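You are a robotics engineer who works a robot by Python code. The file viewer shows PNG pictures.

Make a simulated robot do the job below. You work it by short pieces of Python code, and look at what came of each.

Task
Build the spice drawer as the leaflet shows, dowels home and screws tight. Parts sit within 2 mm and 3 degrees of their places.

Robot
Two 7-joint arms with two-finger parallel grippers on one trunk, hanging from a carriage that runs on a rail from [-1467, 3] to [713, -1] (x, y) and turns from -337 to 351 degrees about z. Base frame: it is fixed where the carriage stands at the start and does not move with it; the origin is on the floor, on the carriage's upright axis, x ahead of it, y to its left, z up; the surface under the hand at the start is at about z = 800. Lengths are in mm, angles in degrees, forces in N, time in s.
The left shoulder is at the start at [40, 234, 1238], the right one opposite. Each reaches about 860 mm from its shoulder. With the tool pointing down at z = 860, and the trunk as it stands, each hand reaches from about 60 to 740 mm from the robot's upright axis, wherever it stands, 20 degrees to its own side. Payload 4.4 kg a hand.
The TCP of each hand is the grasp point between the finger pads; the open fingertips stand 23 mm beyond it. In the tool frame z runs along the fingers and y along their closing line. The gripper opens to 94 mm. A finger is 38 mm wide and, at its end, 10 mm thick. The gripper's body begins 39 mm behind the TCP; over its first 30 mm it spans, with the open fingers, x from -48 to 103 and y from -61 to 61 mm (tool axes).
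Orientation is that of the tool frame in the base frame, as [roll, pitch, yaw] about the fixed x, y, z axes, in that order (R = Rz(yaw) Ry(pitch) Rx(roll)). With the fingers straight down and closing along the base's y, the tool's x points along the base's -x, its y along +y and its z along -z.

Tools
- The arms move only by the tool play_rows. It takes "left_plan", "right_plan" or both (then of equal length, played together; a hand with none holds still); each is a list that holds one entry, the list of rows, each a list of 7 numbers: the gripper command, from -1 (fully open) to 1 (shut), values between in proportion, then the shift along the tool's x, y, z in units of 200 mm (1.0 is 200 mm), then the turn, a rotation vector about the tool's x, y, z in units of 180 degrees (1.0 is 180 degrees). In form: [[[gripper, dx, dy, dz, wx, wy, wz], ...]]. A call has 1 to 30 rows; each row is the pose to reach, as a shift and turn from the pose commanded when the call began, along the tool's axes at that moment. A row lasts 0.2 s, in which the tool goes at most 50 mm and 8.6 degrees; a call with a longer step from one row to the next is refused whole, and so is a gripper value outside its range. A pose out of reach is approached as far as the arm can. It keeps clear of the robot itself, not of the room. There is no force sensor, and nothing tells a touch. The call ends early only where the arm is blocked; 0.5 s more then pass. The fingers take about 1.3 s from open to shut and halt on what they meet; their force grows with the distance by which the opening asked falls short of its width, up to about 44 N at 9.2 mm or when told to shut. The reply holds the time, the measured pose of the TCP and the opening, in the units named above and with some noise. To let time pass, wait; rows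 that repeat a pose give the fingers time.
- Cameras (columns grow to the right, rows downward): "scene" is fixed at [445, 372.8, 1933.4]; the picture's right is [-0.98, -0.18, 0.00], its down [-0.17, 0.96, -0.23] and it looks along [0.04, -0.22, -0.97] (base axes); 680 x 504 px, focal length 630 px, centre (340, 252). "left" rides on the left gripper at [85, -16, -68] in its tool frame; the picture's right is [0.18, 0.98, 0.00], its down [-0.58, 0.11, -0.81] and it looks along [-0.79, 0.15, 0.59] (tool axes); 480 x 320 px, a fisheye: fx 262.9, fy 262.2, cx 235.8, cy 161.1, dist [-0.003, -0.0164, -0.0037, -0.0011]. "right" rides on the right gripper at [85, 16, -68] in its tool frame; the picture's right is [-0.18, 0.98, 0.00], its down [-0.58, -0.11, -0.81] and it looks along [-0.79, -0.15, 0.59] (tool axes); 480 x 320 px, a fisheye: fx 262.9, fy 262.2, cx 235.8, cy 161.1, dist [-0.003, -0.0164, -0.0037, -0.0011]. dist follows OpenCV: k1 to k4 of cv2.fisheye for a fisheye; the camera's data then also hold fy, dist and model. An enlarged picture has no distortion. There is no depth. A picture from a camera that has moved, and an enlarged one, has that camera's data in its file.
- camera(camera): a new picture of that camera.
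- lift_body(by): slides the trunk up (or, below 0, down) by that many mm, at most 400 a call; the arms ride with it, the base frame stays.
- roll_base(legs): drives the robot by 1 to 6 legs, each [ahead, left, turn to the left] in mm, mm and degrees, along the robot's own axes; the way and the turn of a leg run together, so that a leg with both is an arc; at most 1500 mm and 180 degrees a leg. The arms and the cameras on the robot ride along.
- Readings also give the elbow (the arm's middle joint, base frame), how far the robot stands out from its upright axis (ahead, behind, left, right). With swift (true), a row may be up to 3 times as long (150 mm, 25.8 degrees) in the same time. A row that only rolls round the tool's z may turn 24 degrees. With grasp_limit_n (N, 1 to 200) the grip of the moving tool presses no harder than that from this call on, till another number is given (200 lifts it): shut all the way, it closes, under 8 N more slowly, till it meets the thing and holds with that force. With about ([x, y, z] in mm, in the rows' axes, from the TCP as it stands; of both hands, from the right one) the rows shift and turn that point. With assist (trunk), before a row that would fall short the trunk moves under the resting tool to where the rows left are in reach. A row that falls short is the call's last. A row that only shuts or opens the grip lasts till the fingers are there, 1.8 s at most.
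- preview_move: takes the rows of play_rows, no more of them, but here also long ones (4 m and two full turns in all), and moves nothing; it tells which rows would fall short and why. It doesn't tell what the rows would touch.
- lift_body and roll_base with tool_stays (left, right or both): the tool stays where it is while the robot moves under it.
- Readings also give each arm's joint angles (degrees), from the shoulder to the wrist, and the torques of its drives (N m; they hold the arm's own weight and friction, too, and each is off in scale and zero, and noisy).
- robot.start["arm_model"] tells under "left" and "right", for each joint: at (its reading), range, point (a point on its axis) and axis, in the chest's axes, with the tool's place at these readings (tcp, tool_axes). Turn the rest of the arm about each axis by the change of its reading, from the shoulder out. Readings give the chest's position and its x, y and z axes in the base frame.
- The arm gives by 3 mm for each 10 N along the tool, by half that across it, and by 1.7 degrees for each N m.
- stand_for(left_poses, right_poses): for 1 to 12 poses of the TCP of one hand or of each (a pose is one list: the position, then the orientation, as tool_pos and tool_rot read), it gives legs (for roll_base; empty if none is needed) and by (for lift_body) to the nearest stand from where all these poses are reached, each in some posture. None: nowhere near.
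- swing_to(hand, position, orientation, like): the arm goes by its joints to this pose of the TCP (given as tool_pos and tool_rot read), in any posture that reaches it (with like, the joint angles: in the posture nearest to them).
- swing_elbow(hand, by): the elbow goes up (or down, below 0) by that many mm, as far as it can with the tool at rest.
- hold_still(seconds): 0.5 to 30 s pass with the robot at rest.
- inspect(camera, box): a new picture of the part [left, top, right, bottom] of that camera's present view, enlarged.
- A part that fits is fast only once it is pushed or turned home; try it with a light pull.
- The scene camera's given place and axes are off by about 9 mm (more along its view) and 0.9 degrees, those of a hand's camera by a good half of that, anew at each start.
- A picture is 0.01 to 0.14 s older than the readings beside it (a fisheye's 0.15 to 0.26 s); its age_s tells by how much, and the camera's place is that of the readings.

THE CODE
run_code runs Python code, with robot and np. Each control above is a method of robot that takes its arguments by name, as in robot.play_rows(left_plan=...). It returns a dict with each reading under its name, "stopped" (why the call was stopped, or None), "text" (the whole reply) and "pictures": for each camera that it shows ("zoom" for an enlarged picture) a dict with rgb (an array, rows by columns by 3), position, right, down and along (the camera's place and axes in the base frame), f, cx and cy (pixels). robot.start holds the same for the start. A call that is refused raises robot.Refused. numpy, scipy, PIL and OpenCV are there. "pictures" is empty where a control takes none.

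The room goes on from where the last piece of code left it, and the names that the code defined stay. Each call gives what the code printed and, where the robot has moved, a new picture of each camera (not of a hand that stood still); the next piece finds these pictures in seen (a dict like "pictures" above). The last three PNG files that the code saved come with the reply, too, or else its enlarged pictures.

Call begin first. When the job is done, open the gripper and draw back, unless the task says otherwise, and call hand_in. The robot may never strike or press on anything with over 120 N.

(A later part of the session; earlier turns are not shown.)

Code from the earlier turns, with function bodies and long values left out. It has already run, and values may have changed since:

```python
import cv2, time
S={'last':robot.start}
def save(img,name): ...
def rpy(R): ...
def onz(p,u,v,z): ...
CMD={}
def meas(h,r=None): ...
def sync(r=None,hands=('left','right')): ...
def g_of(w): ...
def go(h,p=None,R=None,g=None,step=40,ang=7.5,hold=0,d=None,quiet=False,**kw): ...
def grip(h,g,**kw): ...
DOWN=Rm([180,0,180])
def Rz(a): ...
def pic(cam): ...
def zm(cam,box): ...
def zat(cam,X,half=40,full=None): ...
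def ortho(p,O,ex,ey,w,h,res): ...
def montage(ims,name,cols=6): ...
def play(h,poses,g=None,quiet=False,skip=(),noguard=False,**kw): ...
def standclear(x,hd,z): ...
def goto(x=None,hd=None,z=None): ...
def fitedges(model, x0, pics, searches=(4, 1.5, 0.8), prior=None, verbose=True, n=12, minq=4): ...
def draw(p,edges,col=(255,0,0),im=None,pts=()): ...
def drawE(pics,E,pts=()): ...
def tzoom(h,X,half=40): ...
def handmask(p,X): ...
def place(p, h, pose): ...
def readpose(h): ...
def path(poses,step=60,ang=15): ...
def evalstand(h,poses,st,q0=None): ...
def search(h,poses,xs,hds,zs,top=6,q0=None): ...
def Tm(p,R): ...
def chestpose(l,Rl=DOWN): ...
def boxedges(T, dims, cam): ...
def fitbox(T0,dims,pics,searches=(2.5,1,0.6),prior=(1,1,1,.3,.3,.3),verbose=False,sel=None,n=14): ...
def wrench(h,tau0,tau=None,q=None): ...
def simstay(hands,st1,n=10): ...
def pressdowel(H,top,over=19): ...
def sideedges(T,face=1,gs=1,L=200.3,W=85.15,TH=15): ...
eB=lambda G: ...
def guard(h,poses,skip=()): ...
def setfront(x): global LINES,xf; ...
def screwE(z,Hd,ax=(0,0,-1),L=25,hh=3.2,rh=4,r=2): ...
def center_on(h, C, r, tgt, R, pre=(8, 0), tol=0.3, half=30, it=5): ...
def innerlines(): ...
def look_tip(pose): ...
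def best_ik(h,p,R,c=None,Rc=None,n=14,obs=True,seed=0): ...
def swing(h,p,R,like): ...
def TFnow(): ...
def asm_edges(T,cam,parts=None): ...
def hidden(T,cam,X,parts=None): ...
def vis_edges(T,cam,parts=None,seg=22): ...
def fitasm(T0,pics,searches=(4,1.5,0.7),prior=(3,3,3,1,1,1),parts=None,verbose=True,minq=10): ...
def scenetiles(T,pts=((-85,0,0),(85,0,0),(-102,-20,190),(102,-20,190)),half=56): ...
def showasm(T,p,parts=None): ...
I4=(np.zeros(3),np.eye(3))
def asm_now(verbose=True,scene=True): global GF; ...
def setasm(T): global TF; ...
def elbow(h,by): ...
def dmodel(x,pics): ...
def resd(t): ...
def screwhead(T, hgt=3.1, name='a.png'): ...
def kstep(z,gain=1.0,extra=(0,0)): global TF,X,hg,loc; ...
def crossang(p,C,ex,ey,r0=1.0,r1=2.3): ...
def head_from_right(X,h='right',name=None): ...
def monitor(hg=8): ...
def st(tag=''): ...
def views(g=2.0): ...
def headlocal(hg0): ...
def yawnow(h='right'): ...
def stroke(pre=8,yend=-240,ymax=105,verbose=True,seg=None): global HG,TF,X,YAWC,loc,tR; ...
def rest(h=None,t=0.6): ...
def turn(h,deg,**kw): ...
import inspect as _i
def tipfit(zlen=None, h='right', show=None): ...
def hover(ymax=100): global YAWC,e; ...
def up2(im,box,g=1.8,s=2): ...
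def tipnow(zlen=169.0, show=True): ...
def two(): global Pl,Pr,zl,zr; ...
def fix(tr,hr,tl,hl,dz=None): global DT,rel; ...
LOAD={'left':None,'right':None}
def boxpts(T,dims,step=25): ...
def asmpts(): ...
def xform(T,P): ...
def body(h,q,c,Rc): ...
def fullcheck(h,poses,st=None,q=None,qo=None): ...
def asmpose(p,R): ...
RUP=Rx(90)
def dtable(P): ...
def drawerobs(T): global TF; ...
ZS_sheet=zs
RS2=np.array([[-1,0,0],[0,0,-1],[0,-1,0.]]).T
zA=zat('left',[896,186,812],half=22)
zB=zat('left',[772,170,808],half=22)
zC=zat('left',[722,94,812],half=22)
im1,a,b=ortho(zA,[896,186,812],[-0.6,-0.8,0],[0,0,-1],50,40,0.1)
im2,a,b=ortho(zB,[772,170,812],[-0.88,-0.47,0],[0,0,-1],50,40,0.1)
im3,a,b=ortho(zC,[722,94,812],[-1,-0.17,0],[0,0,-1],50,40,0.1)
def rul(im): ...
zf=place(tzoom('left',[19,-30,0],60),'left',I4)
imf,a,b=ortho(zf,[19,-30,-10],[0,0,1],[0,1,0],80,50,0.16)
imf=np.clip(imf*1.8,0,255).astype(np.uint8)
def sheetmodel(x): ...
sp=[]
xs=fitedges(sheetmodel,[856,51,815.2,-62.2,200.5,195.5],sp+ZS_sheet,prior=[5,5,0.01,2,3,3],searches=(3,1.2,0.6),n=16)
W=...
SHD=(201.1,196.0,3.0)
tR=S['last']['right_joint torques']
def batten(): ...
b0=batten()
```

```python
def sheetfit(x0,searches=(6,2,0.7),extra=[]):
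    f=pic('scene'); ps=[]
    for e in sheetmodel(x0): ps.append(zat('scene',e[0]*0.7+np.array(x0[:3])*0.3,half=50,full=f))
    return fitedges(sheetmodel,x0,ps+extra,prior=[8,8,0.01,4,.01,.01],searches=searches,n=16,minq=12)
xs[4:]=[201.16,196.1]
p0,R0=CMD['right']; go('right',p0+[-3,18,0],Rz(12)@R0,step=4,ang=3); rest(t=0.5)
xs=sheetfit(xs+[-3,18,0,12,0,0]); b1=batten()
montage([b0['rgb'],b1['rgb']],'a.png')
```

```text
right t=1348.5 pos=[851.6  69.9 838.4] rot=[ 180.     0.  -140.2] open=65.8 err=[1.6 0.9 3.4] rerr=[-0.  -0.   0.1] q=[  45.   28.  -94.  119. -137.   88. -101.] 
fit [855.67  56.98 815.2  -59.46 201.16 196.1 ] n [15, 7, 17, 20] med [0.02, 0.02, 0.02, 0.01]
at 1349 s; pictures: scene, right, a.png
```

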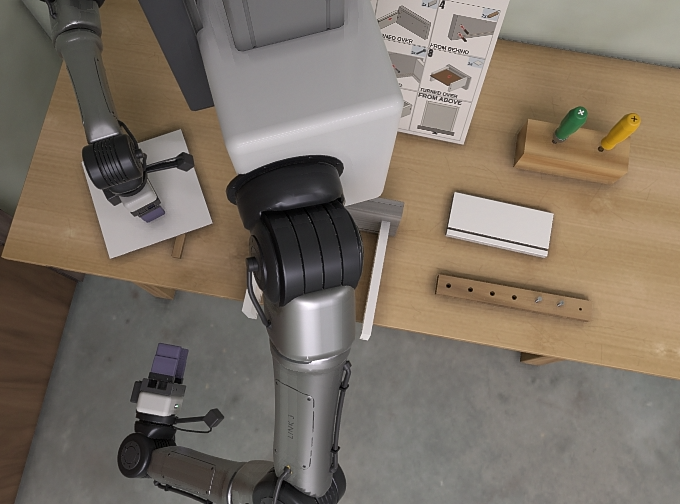

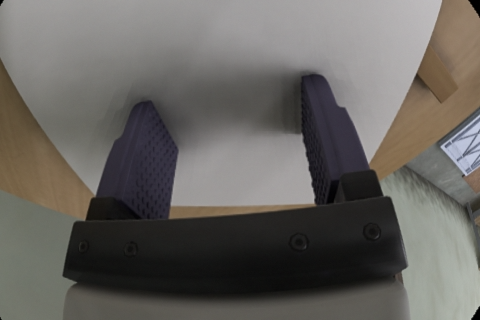

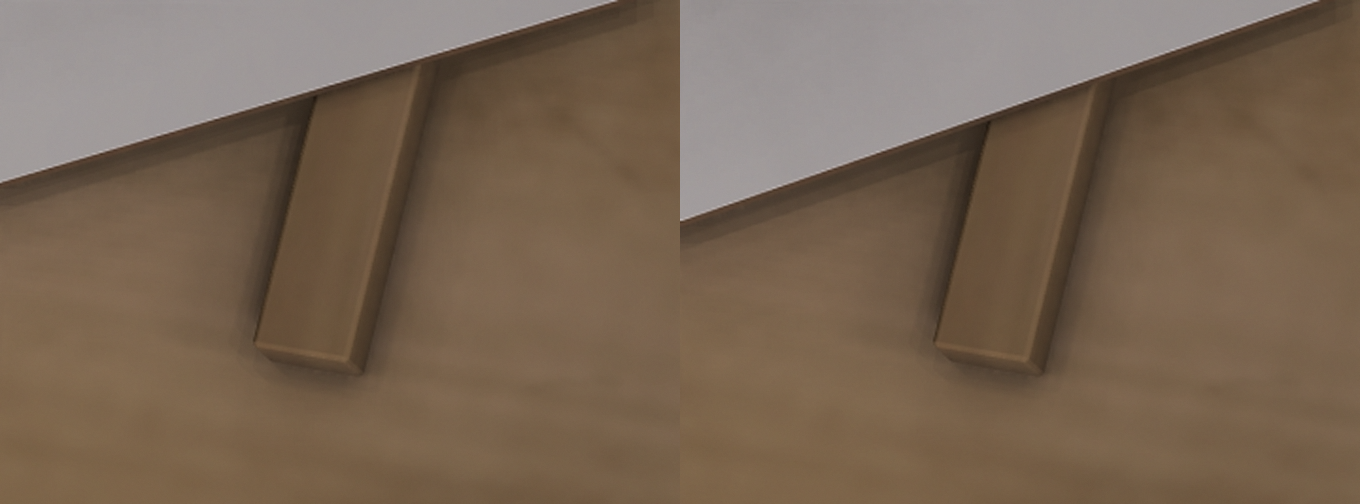

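```python
go('right',d=[0,0,25],step=8,quiet=True); grip('right',1.0)
def pushposes(xs,loc,nloc,dang,rad,n=6,gap=5,z=829):
    # pusher poses for a push at the sheet's point loc along its inward normal, the sheet turning by dang
    c=np.array([xs[0],xs[1],0.]); th=xs[3]; out=[]
    for k in range(n+1):
        R=Rz(th); nn=R@[*nloc,0]; p=c+R@[*loc,0]-19*nn; p[2]=z; ya=np.degrees(np.arctan2(nn[1],nn[0]))-180
        if k==0: out.append((p-gap*nn,Rz(ya)@DOWN))
        out.append((p,Rz(ya)@DOWN)); c=c+(Rz(dang/n/2)@nn)*rad/n; th+=dang/n
    return out
PP=pushposes(xs,(100.6,75),(-1,0),30,39); print([np.round(p) for p,R in PP])
W=[CMD['right'],(PP[0][0]+[0,0,35],PP[0][1])]+PP; print(fullcheck('right',path(W)))
go('right',*W[1],step=25); go('right',*W[2],step=8); rest(t=0.5)
play('right',path(PP,step=5,ang=3)); rest(t=0.5)
xs=sheetfit(xs+[-27,27,0,30,0,0],searches=(12,4,1))
```

```text
right t=1351.3 pos=[850.7  70.5 861.3] rot=[ 180.     0.  -140.1] open=0.0 err=[0.7 1.5 1.3] rerr=[-0.  -0.   0.2] q=[  47.   29.  -93.  122. -135.   90.  -99.] 
[array([984., -12., 829.]), array([981.,  -8., 829.]), array([983.,   9., 829.]), array([983.,  25., 829.]), array([982.,  42., 829.]), array([979.,  59., 829.]), array([975.,  75., 829.]), array([969.,  90., 829.])]
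{'err': np.float64(0.0), 'marg': 22, 'q': array([  40.,   29.,  -75.,  104., -134.,   88.,  -55.]), 'arm-wall': 0, 'hand-table': 6}
Traceback (most recent call last):
  File "code181", line 12, in <module>
    go('right',*W[1],step=25); go('right',*W[2],step=8); rest(t=0.5)
    ~~^^^^^^^^^^^^^^^^^^^^^^^
  File "code4", line 38, in go
    return play(h,ps,g,quiet=quiet,**kw)
  File "code23", line 39, in play
    if not noguard: guard(h,poses,skip)
                    ~~~~~^^^^^^^^^^^^^^
  File "code81", line 10, in guard
    if bad: raise RuntimeError(f'GUARD {bad} q={np.round(q)}')
            ^^^^^^^^^^^^^^^^^^^^^^^^^^^^^^^^^^^^^^^^^^^^^^^^^^
RuntimeError: GUARD ['arm-wall -0'] q=[  33.   44.  -65.  118. -132.   90.  -30.]
at 1351 s; pictures: scene, right
```

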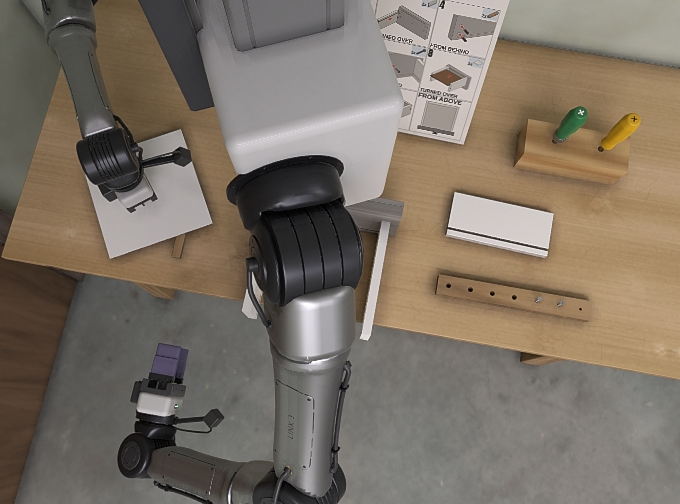

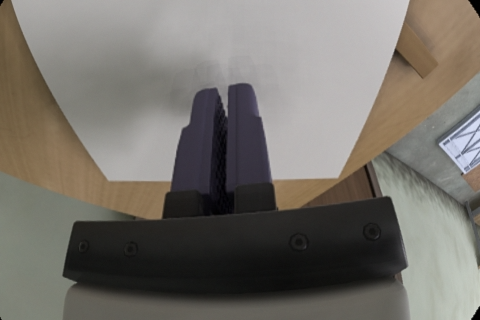

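```python
x2=np.array([829,84,815.2,-30,201.16,196.1]); PP2=pushposes(x2,(85,-98),(0,1),30,42); print([np.round(p) for p,R in PP2])
seq=[(PP[0][0]+[0,0,35],PP[0][1])]+PP[::3]+[(PP[-1][0]+[0,0,35],PP[-1][1]),(PP2[0][0]+[0,0,35],PP2[0][1])]+PP2[::3]
o=search('right',seq,(250,330,410,490),(30,40,50,60),(1280,1360,1440),top=8,q0=S['last']['right_joint angles'])
```

```text
[array([842., -64., 829.]), array([844., -60., 829.]), array([860., -52., 829.]), array([875., -42., 829.]), array([889., -32., 829.]), array([902., -20., 829.]), array([914.,  -7., 829.]), array([925.,   7., 829.])]
((250, 60, 1440), 25, 29, 118, array([ 29.,  60., -72.,  50., -87.,  44., -77.]), array([ 26.,  61., -78.,  61., -96.,  36., -25.]), 15)
((330, 60, 1440), np.float64(24.5), 28, 98, array([  23.,   67.,  -74.,   73., -102.,   39.,  -53.]), array([  19.,   64.,  -75.,   79., -117.,   36.,   -1.]), 10)
((250, 60, 1360), np.float64(23.7), 44, 95, array([ 32.,  73., -73.,  68., -91.,  48., -67.]), array([  29.,   72.,  -77.,   79., -101.,   42.,  -15.]), 9)
((330, 60, 1360), np.float64(22.1), 29, 88, array([  26.,   78.,  -73.,   88., -104.,   44.,  -47.]), array([  22.,   75.,  -76.,   95., -117.,   42.,    5.]), 9)
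((250, 60, 1280), np.float64(17.8), 33, 71, array([ 36.,  82., -72.,  81., -91.,  54., -62.]), array([  33.,   82.,  -76.,   92., -101.,   48.,  -12.]), 9)
((330, 60, 1280), np.float64(17.7), 20, 71, array([  31.,   87.,  -72.,   99., -101.,   50.,  -45.]), array([  28.,   84.,  -76.,  107., -114.,   47.,    7.]), 9)
((410, 60, 1440), np.float64(13.2), 13, 82, array([  17.,   69.,  -73.,   88., -120.,   39.,  -31.]), array([  11.,   63.,  -70.,   91., -134.,   41.,   17.]), 9)
((410, 60, 1360), np.float64(13.1), 13, 84, array([  20.,   79.,  -72.,  102., -119.,   44.,  -27.]), array([  15.,   74.,  -72.,  107., -133.,   46.,   23.]), 10)
at 1351 s; pictures: none, as the robot has not moved
```

```python
go('right',d=[0,0,50],step=25,quiet=True); go('left',d=[0,50,30],step=25,quiet=True); rest('left',t=0.5)
goto(300,60,1400); sync()
W=[CMD['right'],(np.array([800,150,1000.]),Rz(10)@DOWN),(PP[0][0]+[0,0,40],PP[0][1])]+PP; print(fullcheck('right',path(W)))
go('right',*W[1],step=40); go('right',*W[2],step=30); rest(t=0.5); go('right',*W[3],step=8); rest(t=0.5)
play('right',path(PP,step=5,ang=3)); rest(t=0.5)
xs=sheetfit(xs+[-27,27,0,30,0,0],searches=(12,4,1))
```

```text
left t=1353.8 pos=[731.8 399.1 859. ] rot=[-90.1   0.1 179.9] open=44.7 err=[ 1.8 -0.9 -1. ] rerr=[ 0.1 -0.1 -0.1] q=[ 18.  51. -52.  78. 142. -94. -31.] 
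stand [294.7, -2.3, 60.2] [296.0, -0.6, 1400.4]
{'err': np.float64(0.1), 'marg': 15, 'q': array([  34.,   57.,  -74.,   62., -102.,   48.,  -85.]), 'hand-table': 6}
right t=1364.0 pos=[ 800.7  149.2 1000.4] rot=[-179.9   -0.3 -170.2] open=0.0 err=[ 0.7 -0.8  0.4] rerr=[-0.15  0.28 -0.2 ] q=[  42.   68.  -74.  114. -118.   71.  -82.] 
right t=1366.4 pos=[983.1 -11.9 871.1] rot=[179.9  -0.2 120.5] open=0.0 err=[-0.48  0.33  2.1 ] rerr=[ 0.22  0.02 -0.04] q=[ 24.  72. -70.  75. -98.  43. -58.] 
right t=1368.8 pos=[984.2 -12.5 829.1] rot=[-179.9   -0.1  120.7] open=0.0 err=[ 0.62 -0.27  0.1 ] rerr=[0.04 0.14 0.16] q=[ 23.  66. -70.  65. -96.  41. -63.] 
right t=1374.8 pos=[970.1  90.1 830.6] rot=[-180.     0.1  150.6] open=0.0 err=[ 0.94 -0.37  1.6 ] rerr=[-0.05 -0.09  0.06] q=[  33.   57.  -73.   62. -103.   49.  -85.] 
fit [825.36  74.42 815.2  -28.48 201.16 196.1 ] n [17, 18, 17, 18] med [0.02, 0.03, 0.02, 0.02]
at 1375 s; pictures: scene, right, left, 4185_zoom.png, 4186_zoom.png, 4187_zoom.png
```

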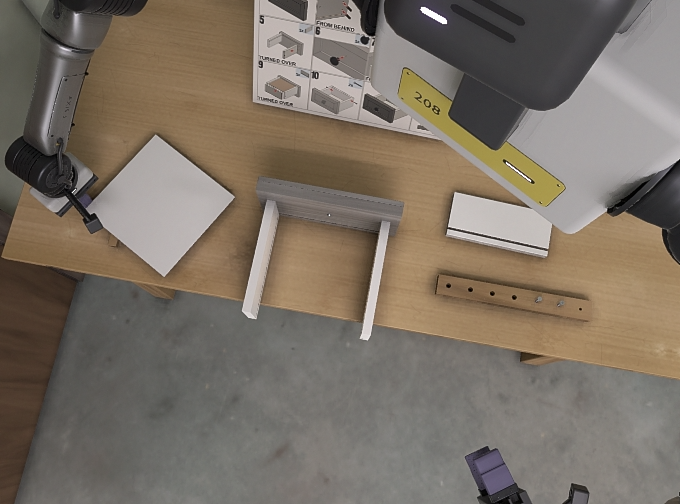

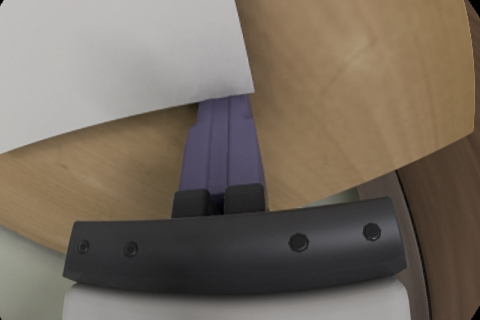

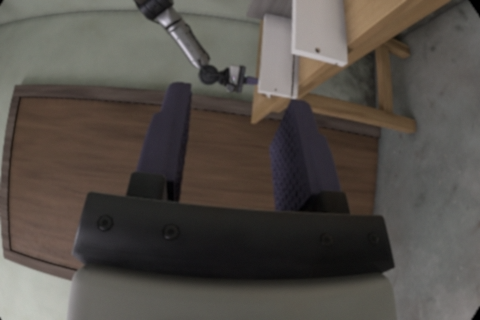

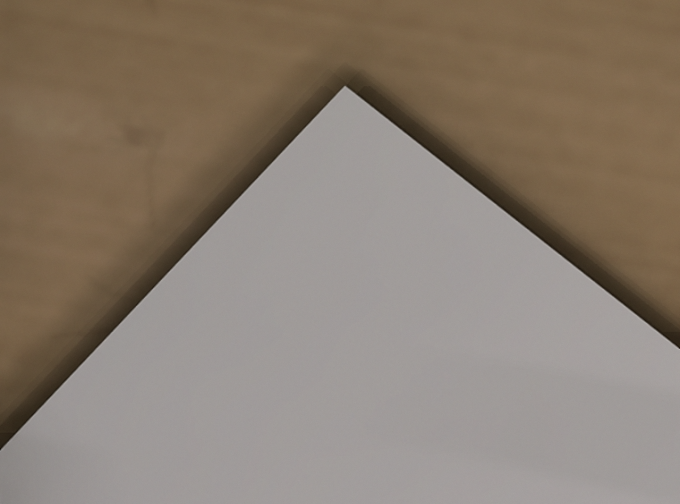

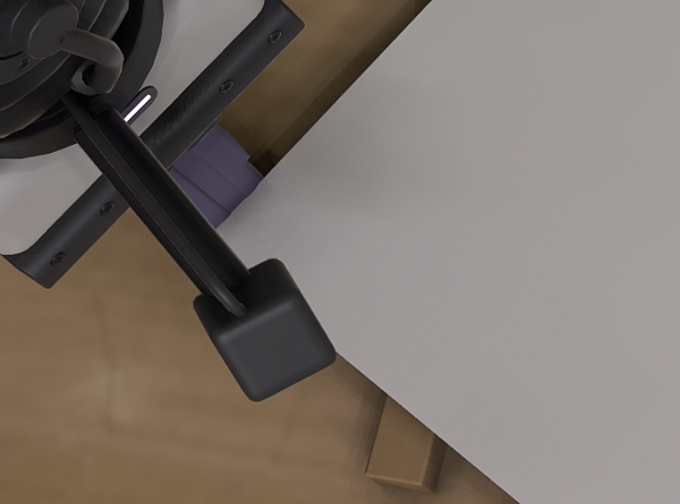

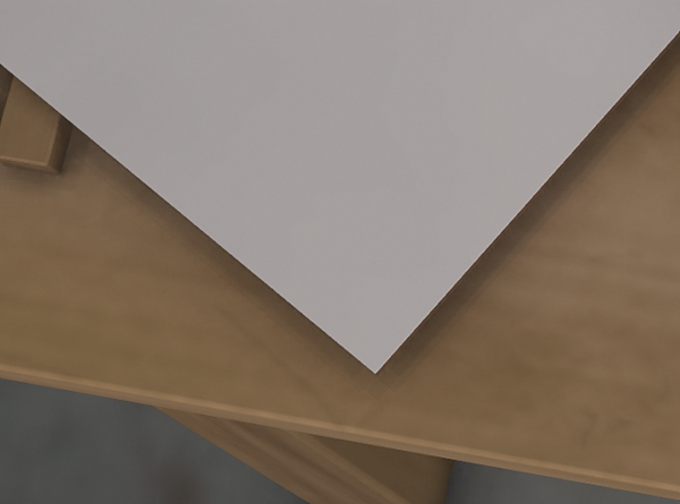

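```python
p0,R0=CMD['right']; go('right',p0-8*R0[:,0],step=8,quiet=True); go('right',d=[0,0,35],step=15,quiet=True)
PP2=pushposes(xs,(70,-98),(0,1),27,32); print([np.round(p) for p,R in PP2])
W=[CMD['right'],(PP2[0][0]+[0,0,35],PP2[0][1])]+PP2; print(fullcheck('right',path(W)))
go('right',*W[1],step=30); rest(t=0.5); go('right',*W[2],step=8); rest(t=0.5)
play('right',path(PP2,step=5,ang=3)); rest(t=0.5)
xs=sheetfit(xs+[8,30,0,27,0,0],searches=(12,4,1)); save(zat('scene',[830,110,812],half=110)['rgb'],'a.png')
```

```text
[array([829., -66., 829.]), array([831., -62., 829.]), array([844., -56., 829.]), array([857., -49., 829.]), array([869., -42., 829.]), array([880., -33., 829.]), array([891., -24., 829.]), array([901., -14., 829.])]
{'err': np.float64(0.1), 'marg': 33, 'q': array([  22.,   70.,  -77.,   84., -113.,   37.,   -6.]), 'hand-table': 6}
right t=1379.7 pos=[829.3 -64.4 862.4] rot=[-179.8   -0.1   61.6] open=0.0 err=[ 0.57  1.8  -1.6 ] rerr=[0.18 0.13 0.08] q=[   8.   79.  -71.  103. -130.   36.   41.] 
right t=1381.7 pos=[831.7 -66.5 829. ] rot=[-179.9    0.    61.8] open=0.0 err=[ 2.97 -0.3   0.  ] rerr=[0.05 0.09 0.28] q=[   7.   74.  -71.   96. -130.   34.   39.] 
right t=1386.4 pos=[902.1 -12.8 829.5] rot=[-179.9    0.2   88.3] open=0.0 err=[1.58 0.91 0.5 ] rerr=[-0.2   0.11 -0.22] q=[  21.   70.  -76.   84. -112.   38.   -6.] 
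fit [828.56 110.67 815.2   -4.52 201.16 196.1 ] n [19, 16, 19, 15] med [0.02, 0.02, 0.0, 0.02]
at 1387 s; pictures: scene, right, a.png
```

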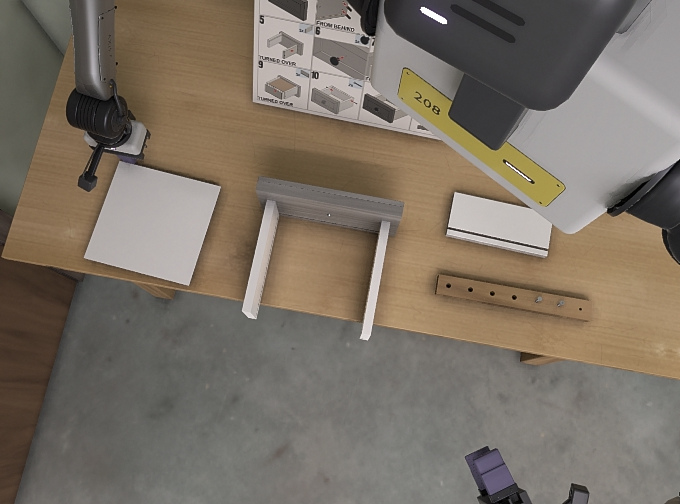

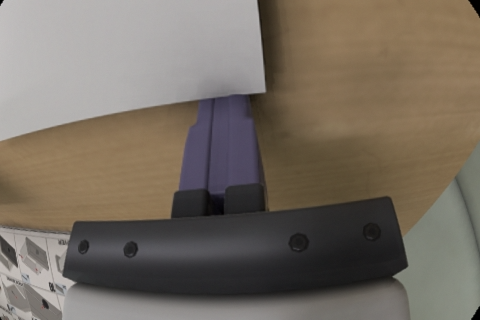

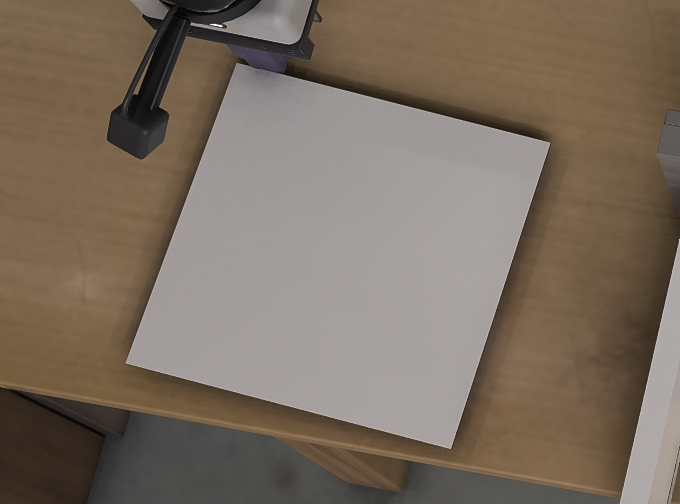

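```python
go('right',d=[0,-16,0],step=8,quiet=True); go('right',[834,-30,829],Rz(-90)@DOWN,step=20,quiet=True); grip('right',g_of(54)); rest(t=0.5)
go('right',[834,22,829],step=5); rest(t=0.5)
go('right',d=[0,-20,0],step=8,quiet=True); go('right',d=[0,0,90],step=25,quiet=True); rest(t=0.5)
xs=sheetfit(xs+[0,28,0,4.5,0,0],searches=(8,3,1)); save(zat('scene',[830,110,812],half=110)['rgb'],'a.png')
```

```text
right t=1390.0 pos=[834.7 -31.3 829.3] rot=[179.9   0.   90. ] open=53.7 err=[ 0.7 -1.3  0.3] rerr=[-0.  -0.1 -0. ] q=[  15.   72.  -76.   95. -128.   38.   10.] 
right t=1393.1 pos=[835.7  22.2 828.2] rot=[179.9   0.1  90.1] open=53.7 err=[ 1.7  0.2 -0.8] rerr=[-0.1 -0.1  0.1] q=[  19.   67.  -74.   93. -126.   44.    8.] 
fit [824.15 140.12 815.2    0.12 201.16 196.1 ] n [20, 14, 19, 15] med [0.01, 0.01, 0.01, 0.01]
at 1396 s; pictures: scene, right, a.png
```

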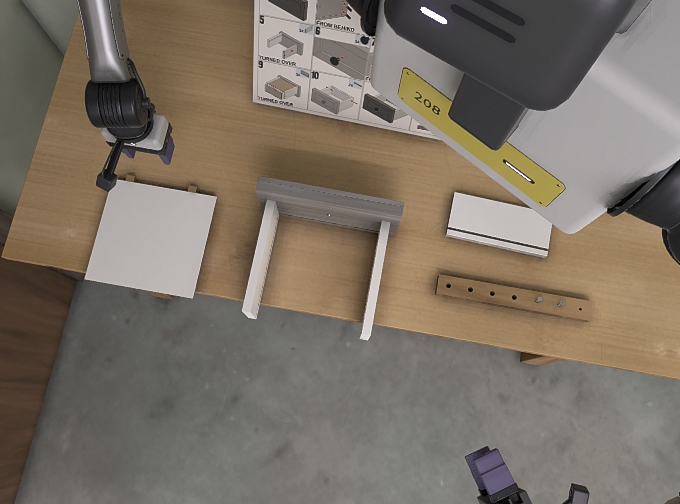

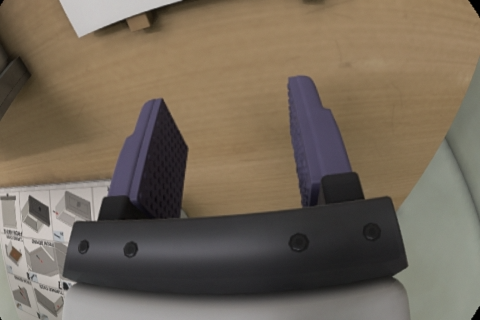

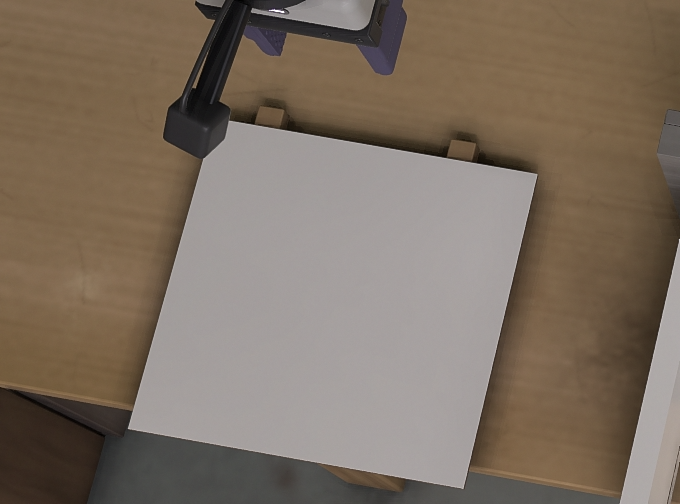

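```python
pr_,Rr_=chestpose([330,-80,-300],Rz(-30)@DOWN); print(pr_,fullcheck('right',path([CMD['right'],(pr_,Rr_)])))
go('right',pr_,Rr_,step=40); rest(t=0.5); print(S['last']['right_elbow'])
print(standclear(480,25,1280))
goto(480,26,1280); sync()
W=[CMD['left'],(np.array([824,330,830.]),RS2),(np.array([824.2,275,813.7]),RS2)]
print(fullcheck('left',path(W)))
for w in W[1:]: go('left',*w,step=30)
grip('left',g_of(24)); rest('left',t=0.6)
z=zat('left',[850,238,813],half=45); save(np.rot90(np.clip(z['rgb']*1.5,0,255).astype(np.uint8),-1),'a.png')
```

```text
[ 529.48  245.93 1100.3 ] {'err': np.float64(0.0), 'marg': 10, 'q': array([  55.,   31.,  -79.,  130., -119.,  102.,  -57.]), 'hand-drawer': 68}
right t=1400.3 pos=[ 531.2  245.5 1098.9] rot=[-179.7    0.1 -149.9] open=53.7 err=[ 1.72 -0.43 -1.4 ] rerr=[-0.21 -0.24 -0.08] q=[  57.   32.  -82.  130. -118.  100.  -57.] 
[808.7, 77.9, 1219.4]
{'left': {'wall': [571.0, 776.0], 'leaflet': [518.0, 524.0], 'cab': [467.0, 478.0], 'table': [289.0, 156.0], 'drivers': [468.0, 706.0], 'drawer': [235.0, 123.0]}, 'right': {'wall': [106.0, 402.0], 'leaflet': [84.0, 216.0], 'cab': [173.0, 313.0], 'table': [235.0, 154.0], 'drivers': [477.0, 599.0], 'drawer': [221.0, 135.0]}}
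stand [479.6, -1.9, 26.3] [482.4, -1.5, 1279.8]
{'err': np.float64(0.1), 'marg': 19, 'q': array([ 32.,  22., -58.,  52., 135., -89., -28.]), 'hand-table': 34}
left t=1410.2 pos=[823.7 328.  830.5] rot=[ -90.1   -0.1 -179.8] open=44.7 err=[-0.3 -2.   0.5] rerr=[0.1 0.1 0.2] q=[ 35.  24. -57.  48. 136. -95. -28.] 
left t=1411.5 pos=[824.1 273.5 813.9] rot=[ -90.     0.  -179.8] open=44.7 err=[-0.1 -1.5  0.2] rerr=[-0.  -0.   0.2] q=[ 32.  21. -57.  52. 134. -89. -28.] 
left t=1412.3 pos=[824.1 273.5 813.9] rot=[ -90.1    0.  -179.8] open=24.1 err=[-0.1 -1.5  0.2] rerr=[0.1 0.  0.2] q=[ 32.  21. -57.  52. 134. -89. -28.] 
left t=1412.9 pos=[824.1 273.5 813.9] rot=[ -90.     0.  -179.8] open=24.1 err=[-0.1 -1.5  0.2] rerr=[-0.  -0.   0.2] q=[ 32.  21. -57.  52. 134. -89. -28.]
at 1413 s; pictures: scene, right, left, a.png
```

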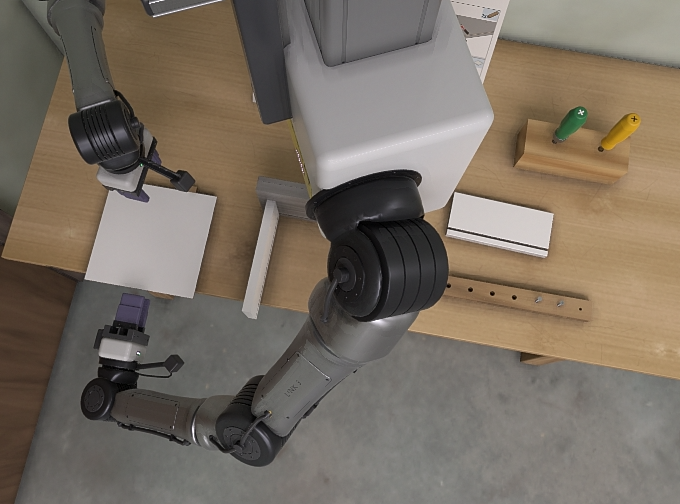

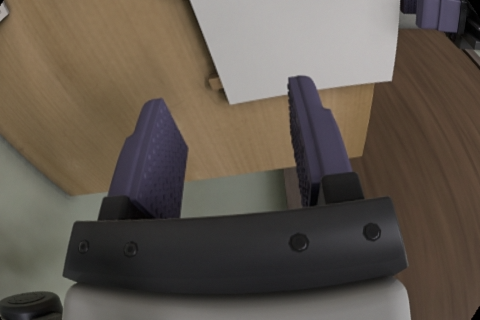

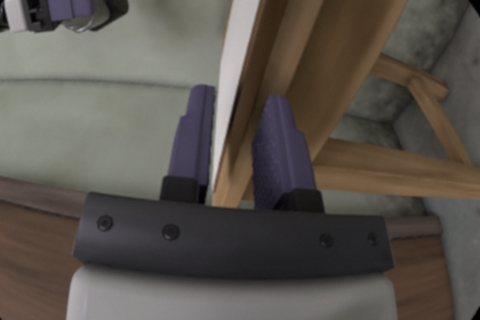

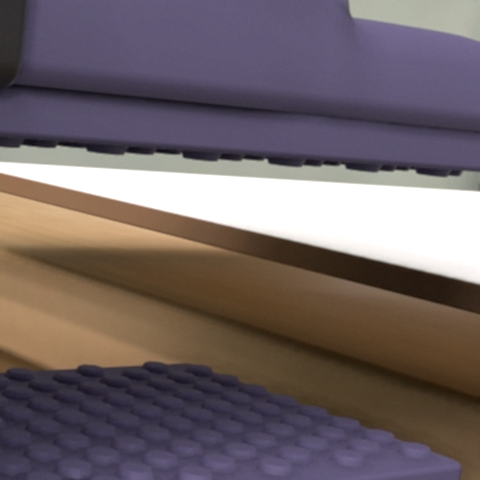

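```python
go('left',[824.2,245,813.7],step=6,skip=('table',)); rest('left',t=0.5)
grip('left',1.0,skip=('table',)); rest('left',t=0.6); P_grip=readpose('left'); print(P_grip[0],S['last']['left_opening'])
TS=Tm(np.array([xs[0],xs[1],813.7]),Rz(xs[3])); GS=np.linalg.inv(Tm(*P_grip))@TS; print(GS)
go('left',d=[0,0,40],step=6,skip=('table',)); rest('left',t=0.6)
LOAD['left']=xform(GS,boxpts(np.eye(4),SHD))
z=zat('left',[900,60,853],half=45); save(np.rot90(np.clip(z['rgb']*1.2,0,255).astype(np.uint8),-1),'a.png')
```

```text
left t=1414.3 pos=[824.6 245.8 813.8] rot=[ -90.1    0.  -179.8] open=24.0 err=[0.4 0.8 0.1] rerr=[0.1 0.  0.2] q=[ 31.  21. -59.  56. 134. -85. -27.] 
left t=1414.8 pos=[824.6 245.8 813.7] rot=[ -90.1    0.  -179.8] open=24.0 err=[0.4 0.8 0. ] rerr=[0.1 0.  0.2] q=[ 31.  21. -59.  56. 134. -85. -27.] 
left t=1415.8 pos=[823.9 243.6 813.5] rot=[ -90.1    0.  -179.8] open=2.4 err=[-0.3 -1.4 -0.2] rerr=[0.1 0.  0.2] q=[ 31.  21. -59.  56. 134. -85. -27.] 
left t=1416.4 pos=[823.9 243.7 813.5] rot=[ -90.1    0.  -179.8] open=2.4 err=[-0.3 -1.3 -0.2] rerr=[0.1 0.  0.2] q=[ 31.  21. -59.  56. 134. -85. -27.] 
[822.55 244.24 813.86] 2.4
[[ -1.    -0.     0.    -1.17]
 [ -0.    -0.    -1.     0.16]
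 [  0.    -1.     0.   104.12]
 [  0.     0.     0.     1.  ]]
left t=1418.2 pos=[824.1 244.2 852.6] rot=[-90.    0.2 179.8] open=2.4 err=[-0.1 -0.8 -1.1] rerr=[-0.  -0.2 -0.2] q=[ 31.  24. -58.  67. 134. -82. -20.] 
left t=1418.8 pos=[824.  243.9 852.3] rot=[-90.    0.2 179.8] open=2.4 err=[-0.2 -1.1 -1.4] rerr=[-0.  -0.2 -0.2] q=[ 31.  24. -58.  66. 134. -82. -20.]
at 1419 s; pictures: scene, left, a.png
```

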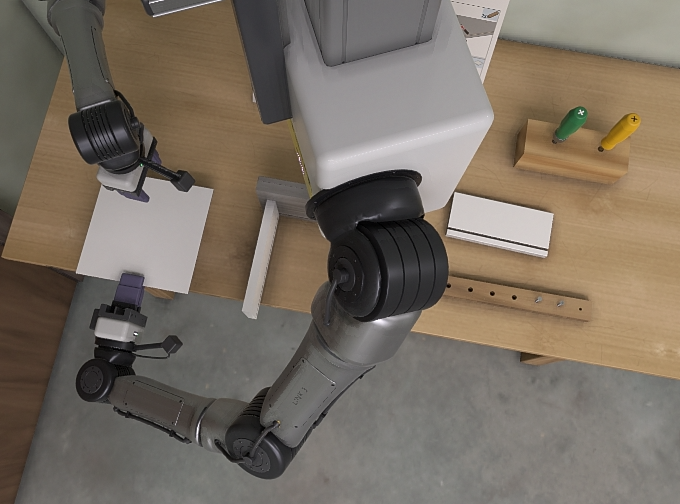

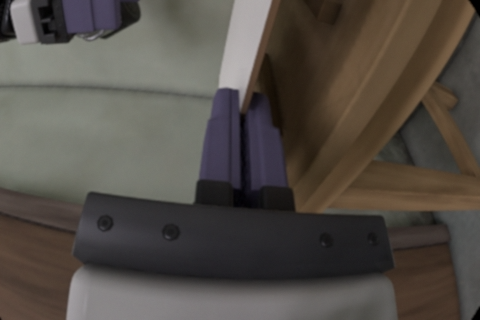

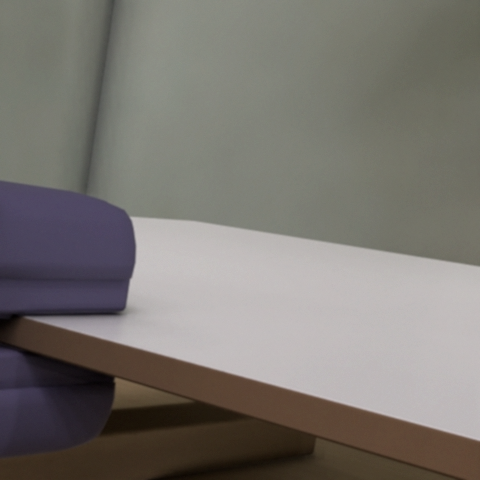

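```python
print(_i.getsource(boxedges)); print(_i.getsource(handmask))
def sheetin(GS0,searches=(4,1.5,0.7),show=None):
    pts=[[100,-98,1.5],[60,-98,1.5],[100,20,1.5],[-25,98,1.5],[20,-60,1.5]]
    ps=[place(tzoom('left',xform(GS0,np.array([p],float))[0],34),'left',I4) for p in pts]
    G=fitbox(GS0,SHD,ps,searches=searches,prior=(.3,1,.3,3,.2,2),verbose=True,n=24)
    if show: montage([np.rot90(np.clip(drawE(p,boxedges(G,SHD,p['position']))*1.0,0,255).astype(np.uint8),-1) for p in ps[:4]],show,cols=2)
    return G
GS1=sheetin(GS,show='a.png'); print(GS1); print(xform(GS1,np.array([[100,-98,0],[-100,-98,0],[0,98,0]])))
```

```text
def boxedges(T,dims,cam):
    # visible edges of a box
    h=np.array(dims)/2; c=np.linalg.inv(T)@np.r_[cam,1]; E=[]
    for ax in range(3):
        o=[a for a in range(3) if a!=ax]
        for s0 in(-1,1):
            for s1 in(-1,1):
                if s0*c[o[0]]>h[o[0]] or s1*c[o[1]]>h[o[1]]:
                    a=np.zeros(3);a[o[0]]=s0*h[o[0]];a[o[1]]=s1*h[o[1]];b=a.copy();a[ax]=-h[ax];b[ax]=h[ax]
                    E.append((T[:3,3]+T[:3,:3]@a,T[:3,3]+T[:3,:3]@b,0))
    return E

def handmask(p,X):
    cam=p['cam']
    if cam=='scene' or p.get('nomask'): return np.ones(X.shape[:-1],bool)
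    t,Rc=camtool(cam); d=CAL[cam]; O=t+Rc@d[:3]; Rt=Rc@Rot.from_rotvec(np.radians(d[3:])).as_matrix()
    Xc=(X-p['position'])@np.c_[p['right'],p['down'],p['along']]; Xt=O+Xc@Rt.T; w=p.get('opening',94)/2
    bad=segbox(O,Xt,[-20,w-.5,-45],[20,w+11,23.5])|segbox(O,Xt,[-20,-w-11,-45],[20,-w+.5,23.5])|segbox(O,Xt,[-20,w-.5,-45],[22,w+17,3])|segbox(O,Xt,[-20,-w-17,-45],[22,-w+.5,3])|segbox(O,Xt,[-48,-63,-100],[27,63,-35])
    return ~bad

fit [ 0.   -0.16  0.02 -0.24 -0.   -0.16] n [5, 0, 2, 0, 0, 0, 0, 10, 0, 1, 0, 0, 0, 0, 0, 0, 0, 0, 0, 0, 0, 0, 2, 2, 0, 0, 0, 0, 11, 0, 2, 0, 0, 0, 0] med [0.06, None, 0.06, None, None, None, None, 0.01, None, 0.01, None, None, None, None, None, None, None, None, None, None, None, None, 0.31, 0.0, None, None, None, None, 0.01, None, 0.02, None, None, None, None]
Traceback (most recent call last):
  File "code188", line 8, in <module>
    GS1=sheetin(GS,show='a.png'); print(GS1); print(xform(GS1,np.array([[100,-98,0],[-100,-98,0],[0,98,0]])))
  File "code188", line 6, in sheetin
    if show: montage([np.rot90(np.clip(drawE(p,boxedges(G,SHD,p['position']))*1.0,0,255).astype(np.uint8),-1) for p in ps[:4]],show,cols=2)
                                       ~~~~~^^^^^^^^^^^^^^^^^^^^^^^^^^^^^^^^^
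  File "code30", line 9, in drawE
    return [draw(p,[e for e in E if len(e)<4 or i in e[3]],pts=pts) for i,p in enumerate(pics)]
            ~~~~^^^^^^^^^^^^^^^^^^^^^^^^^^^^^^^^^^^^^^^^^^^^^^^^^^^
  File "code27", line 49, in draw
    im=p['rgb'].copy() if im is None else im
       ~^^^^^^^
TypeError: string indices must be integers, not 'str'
at 1419 s; pictures: 4247_zoom.png, 4248_zoom.png, 4249_zoom.png
```

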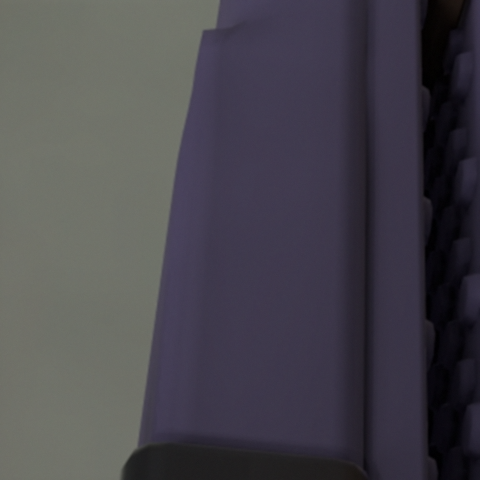

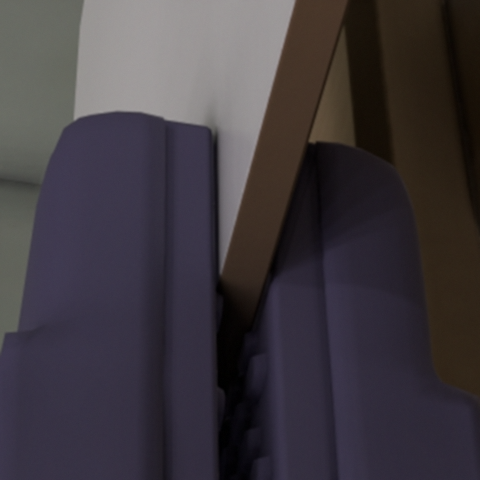

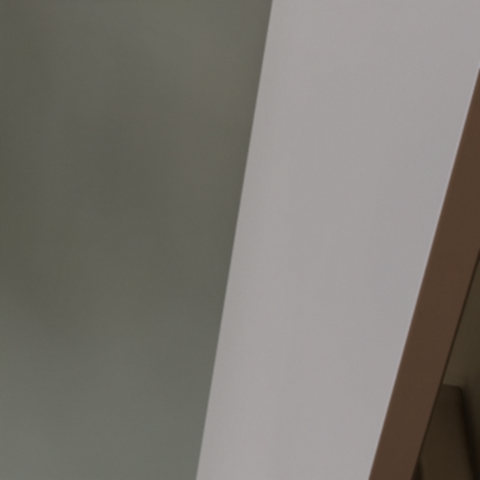

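```python
GS1=sheetin(GS); print(GS1); print(xform(GS1,np.array([[100,-98,0],[-100,-98,0],[0,98,0]]))); GS=GS1
Lp=[(np.array([509,480,812.7]),RS2),(np.array([509,250,812.7]),RS2)]
Rp=[(np.array([509,150,1000.]),Rz(0)@DOWN),(np.array([509,40,905.]),Rz(0)@DOWN)]
res=[]
for x in (50,130,210,290):
    for hd in (20,30,40,50):
        for z in (1280,1350):
            a=evalstand('left',Lp,(x,hd,z),S['last']['left_joint angles']); b=evalstand('right',Rp,(x,hd,z),S['last']['right_joint angles'])
            if a and b: res.append((min(a[0],b[0]),x,hd,z,a[:4],b[:4]))
for r in sorted(res,key=lambda r:-r[0])[:8]: print(r)
```

```text
fit [ 0.   -0.16  0.02 -0.24 -0.   -0.16] n [5, 0, 2, 0, 0, 0, 0, 10, 0, 1, 0, 0, 0, 0, 0, 0, 0, 0, 0, 0, 0, 0, 2, 2, 0, 0, 0, 0, 11, 0, 2, 0, 0, 0, 0] med [0.06, None, 0.06, None, None, None, None, 0.02, None, 0.01, None, None, None, None, None, None, None, None, None, None, None, None, 0.3, 0.0, None, None, None, None, 0.01, None, 0.02, None, None, None, None]
[[ -1.    -0.    -0.    -1.17]
 [  0.    -0.    -1.     0.  ]
 [  0.    -1.     0.   104.14]
 [  0.     0.     0.     1.  ]]
[[-100.98    0.64  202.33]
 [  99.02    0.18  201.95]
 [  -1.35   -0.41    6.14]]
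(np.float64(0.4), 290, 20, 1280, (np.float64(4.0), 4, 125, array([  26.,   43.,  -52.,   43.,  140., -111.,  -42.])), (np.float64(0.4), 7, 2, array([  57.,    4.,  -86.,  123., -118.,  108.,  -47.])))
at 1419 s; pictures: 4252_zoom.png, 4253_zoom.png, 4254_zoom.png
```

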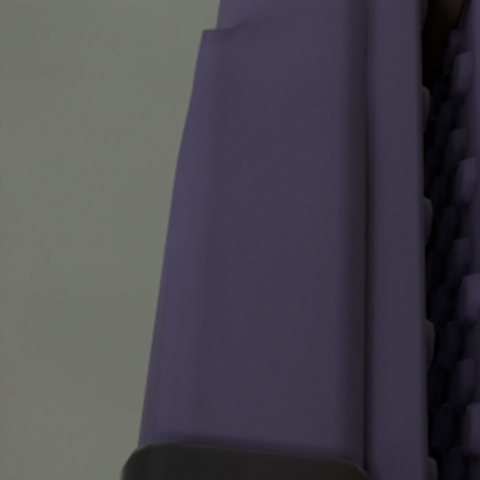

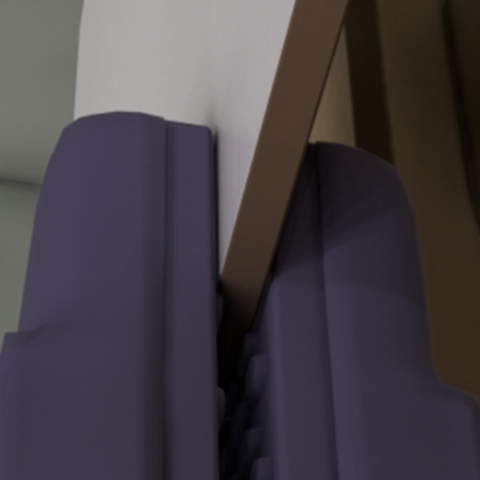

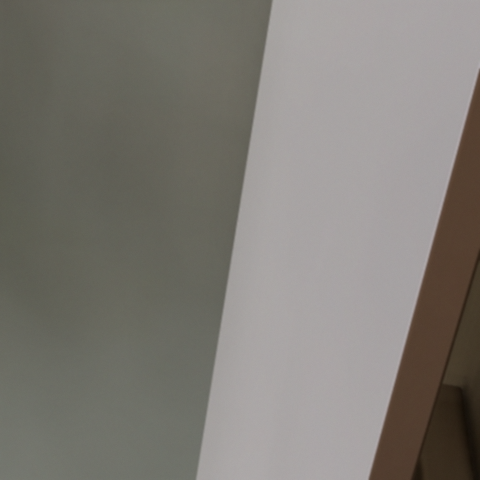

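```python
Lp=[(np.array([509,466,812.7]),RS2),(np.array([509,250,812.7]),RS2)]
Rp=[(np.array([611,170,980.]),Rz(-90)@DOWN),(np.array([611,170,875.]),Rz(-90)@DOWN)]
res=[]
for x in (200,280,360,440):
    for hd in (10,25,40,55):
        for z in (1150,1220,1290):
            a=evalstand('left',Lp,(x,hd,z),S['last']['left_joint angles'])
            if not a or a[0]<8: continue
            b=evalstand('right',Rp,(x,hd,z),S['last']['right_joint angles'])
            res.append((a[0],x,hd,z,a[1:4],b[:4] if b else None))
for r in sorted(res,key=lambda r:-r[0])[:22]: print(r)
```

```text
(np.float64(14.5), 360, 25, 1150, (14, 126, array([ 18.,  62., -47.,  83., 150., -99., -27.])), (np.float64(1.0), 1, 47, array([  68.,    5.,  -73.,  124., -102.,  114.,   48.])))
(np.float64(14.0), 280, 25, 1150, (14, 126, array([  29.,   52.,  -49.,   73.,  147., -101.,  -21.])), (np.float64(1.0), 1, 36, array([  67.,   12.,  -69.,  118., -104.,  114.,   34.])))
(np.float64(14.0), 440, 25, 1220, (14, 126, array([   9.,   63.,  -49.,   77.,  146., -101.,  -42.])), (np.float64(1.0), 1, 63, array([  57.,   -2.,  -83.,  126., -114.,  114.,   55.])))
(np.float64(13.3), 360, 10, 1290, (13, 126, array([   1.,   58.,  -46.,   61.,  150., -101.,  -53.])), (np.float64(1.0), 1, 45, array([  44.,   -4.,  -79.,  110., -132.,  114.,   19.])))
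(np.float64(12.9), 200, 10, 1220, (13, 126, array([  21.,   52.,  -45.,   57.,  149., -102.,  -33.])), (np.float64(4.5), 4, 41, array([  60.,    0.,  -69.,   95., -120.,  111.,    3.])))
(np.float64(12.3), 360, 25, 1220, (12, 126, array([  19.,   55.,  -50.,   70.,  144., -103.,  -34.])), (np.float64(1.0), 1, 48, array([  57.,    7.,  -76.,  123., -115.,  114.,   41.])))
(np.float64(11.8), 440, 25, 1150, (12, 126, array([  7.,  72., -46.,  90., 152., -97., -37.])), (np.float64(1.0), 1, 66, array([  68.,   -5.,  -78.,  127., -101.,  114.,   62.])))
(np.float64(11.0), 440, 10, 1290, (11, 126, array([-10.,  63., -46.,  66., 153., -99., -62.])), (np.float64(1.0), 1, 51, array([  44.,   -8.,  -88.,  115., -131.,  114.,   33.])))
(np.float64(10.8), 280, 10, 1220, (11, 126, array([  8.,  61., -43.,  70., 153., -98., -40.])), (np.float64(1.0), 1, 34, array([  57.,   -2.,  -72.,  106., -120.,  114.,   15.])))
(np.float64(10.4), 280, 10, 1290, (10, 126, array([  13.,   51.,  -47.,   51.,  147., -105.,  -46.])), (np.float64(5.2), 5, 48, array([  49.,   -1.,  -74.,  102., -130.,  110.,    9.])))
(np.float64(10.1), 200, 25, 1150, (10, 126, array([  39.,   41.,  -51.,   58.,  144., -105.,  -19.])), (np.float64(1.0), 1, 30, array([  67.,   16.,  -64.,  109., -107.,  114.,   19.])))
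(np.float64(9.7), 200, 10, 1150, (10, 126, array([ 19.,  61., -42.,  72., 154., -97., -26.])), (np.float64(1.0), 1, 28, array([  68.,   -1.,  -67.,   96., -112.,  114.,    7.])))
(np.float64(9.3), 280, 25, 1220, (9, 126, array([  29.,   45.,  -52.,   59.,  142., -106.,  -30.])), (np.float64(1.0), 1, 40, array([  56.,   13.,  -69.,  117., -116.,  114.,   27.])))
(np.float64(8.9), 440, 25, 1290, (9, 126, array([  12.,   53.,  -52.,   60.,  140., -106.,  -48.])), (np.float64(1.0), 1, 59, array([  45.,    1.,  -85.,  122., -129.,  114.,   45.])))
at 1419 s; pictures: none, as the robot has not moved
```

```python
LOAD['left']=xform(GS,boxpts(np.eye(4),SHD))
W=[CMD['left'],(np.array([760,400,870.]),RS2),(np.array([690,475,870.]),RS2),(np.array([560,480,850.]),RS2)]
print(fullcheck('left',path(W)))
for w in W[1:]: go('left',*w,step=20)
rest('left',t=0.5)
for s_ in ((290,20,1240),(290,15,1250),(300,24,1220)): print(s_,simstay(['left'],s_))
```

```text
{'err': np.float64(0.0), 'marg': 8, 'q': array([  14.,   57.,  -52.,   68.,  143., -106.,  -42.]), 'hand-table': 44, 'load-table': 52, 'load-drawer': 5}
left t=1421.1 pos=[759.4 399.3 869.8] rot=[-90.    0.1 179.8] open=2.4 err=[-0.6 -0.7 -0.2] rerr=[-0.  -0.1 -0.2] q=[ 32.  38. -55.  62. 140. -98. -25.] 
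left t=1422.7 pos=[687.7 474.5 868.4] rot=[-90.    0.1 179.8] open=2.4 err=[-2.3 -0.5 -1.6] rerr=[-0.  -0.1 -0.2] q=[  29.   45.  -52.   58.  140. -108.  -31.] 
left t=1424.5 pos=[557.7 479.4 850.9] rot=[-90.    0.2 179.9] open=2.4 err=[-2.3 -0.6  0.9] rerr=[-0.  -0.2 -0.1] q=[  15.   58.  -52.   69.  143. -105.  -42.] 
left t=1425.0 pos=[558.1 479.1 850.7] rot=[-90.    0.2 179.8] open=2.4 err=[-1.9 -0.9  0.7] rerr=[-0.  -0.2 -0.2] q=[  15.   58.  -52.   69.  143. -105.  -42.] 
(290, 20, 1240) {'left': (238, np.float64(0.0), 9, array([  30.,   48.,  -51.,   57.,  145., -106.,  -30.])), 'right': (-29, 0, 14, array([  56.,   32.,  -82.,  130., -118.,  100.,  -56.]))}
(290, 15, 1250) {'left': (243, np.float64(0.2), 7, array([  24.,   53.,  -50.,   59.,  149., -103.,  -34.])), 'right': (-55, 0, 14, array([  56.,   32.,  -82.,  130., -118.,  100.,  -56.]))}
(300, 24, 1220) {'left': (226, np.float64(0.1), 9, array([  33.,   46.,  -52.,   60.,  144., -106.,  -26.])), 'right': (-13, 0, 14, array([  56.,   32.,  -82.,  130., -118.,  100.,  -56.]))}
at 1425 s; pictures: scene, left
```

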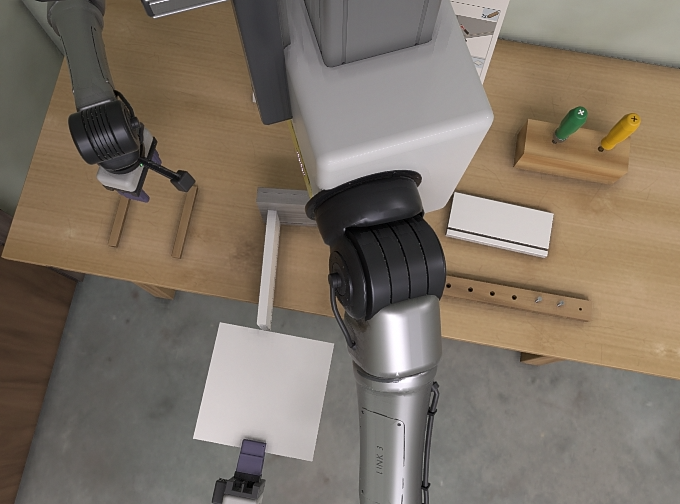

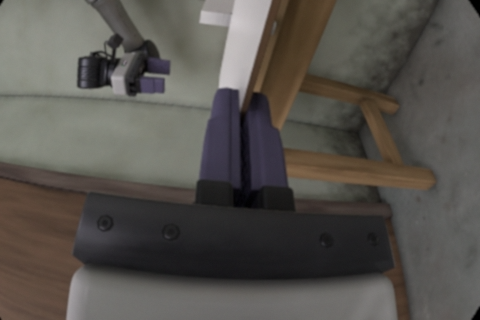

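```python
f=pic('scene')
pe=onz(f,265,322,885); pf=onz(f,272,212,885); print(pe,pf)
ang=np.degrees(np.arctan2(*(pe-pf)[[1,0]]))-90; print(ang)
R=Rz(180+ang)@RUP; c=pf-R@np.array([-102.65,22,0]); c[2]=863.3; T0=Tm(c,R)
ps=[zat('scene',xform(T0,np.array([l],float))[0],half=45,full=f) for l in ((-100,0,0),(-102,0,180),(-102,0,90))]
T1=fitasm(T0,ps,searches=(7,3,1.2,0.7),prior=(8,8,.2,.05,.05,3)); print(T1[:3,3],rpy(T1[:3,:3]))
Ts=Tm(*readpose('left'))@GS; x0=[*Ts[:2,3],Ts[2,3]+1.5,rpy(Ts[:3,:3])[2],201.16,196.1]; print(np.round(x0,2)); xq=sheetfit(np.array(x0))
montage([draw(p,vis_edges(T1,p['position'])) for p in ps[:2]],'a.png')
```

```text
[578.22 263.91 885.  ] [605.59  72.8  885.  ]
8.150363633981968
asm fit [-0.07  0.61 -0.03  0.03 -1.09 -1.79] n 117 inl 93 sd [0.06 0.09 0.21 0.06 0.04 0.03]
[503.91  58.85 863.27] [  90.11    1.09 -173.64]
[558.42 374.64 851.96  -0.31 201.16 196.1 ]
fit [559.   373.08 851.96  -0.29 201.16 196.1 ] n [19, 14, 12, 14] med [0.04, 0.05, 0.09, 0.05]
at 1425 s; pictures: a.png
```

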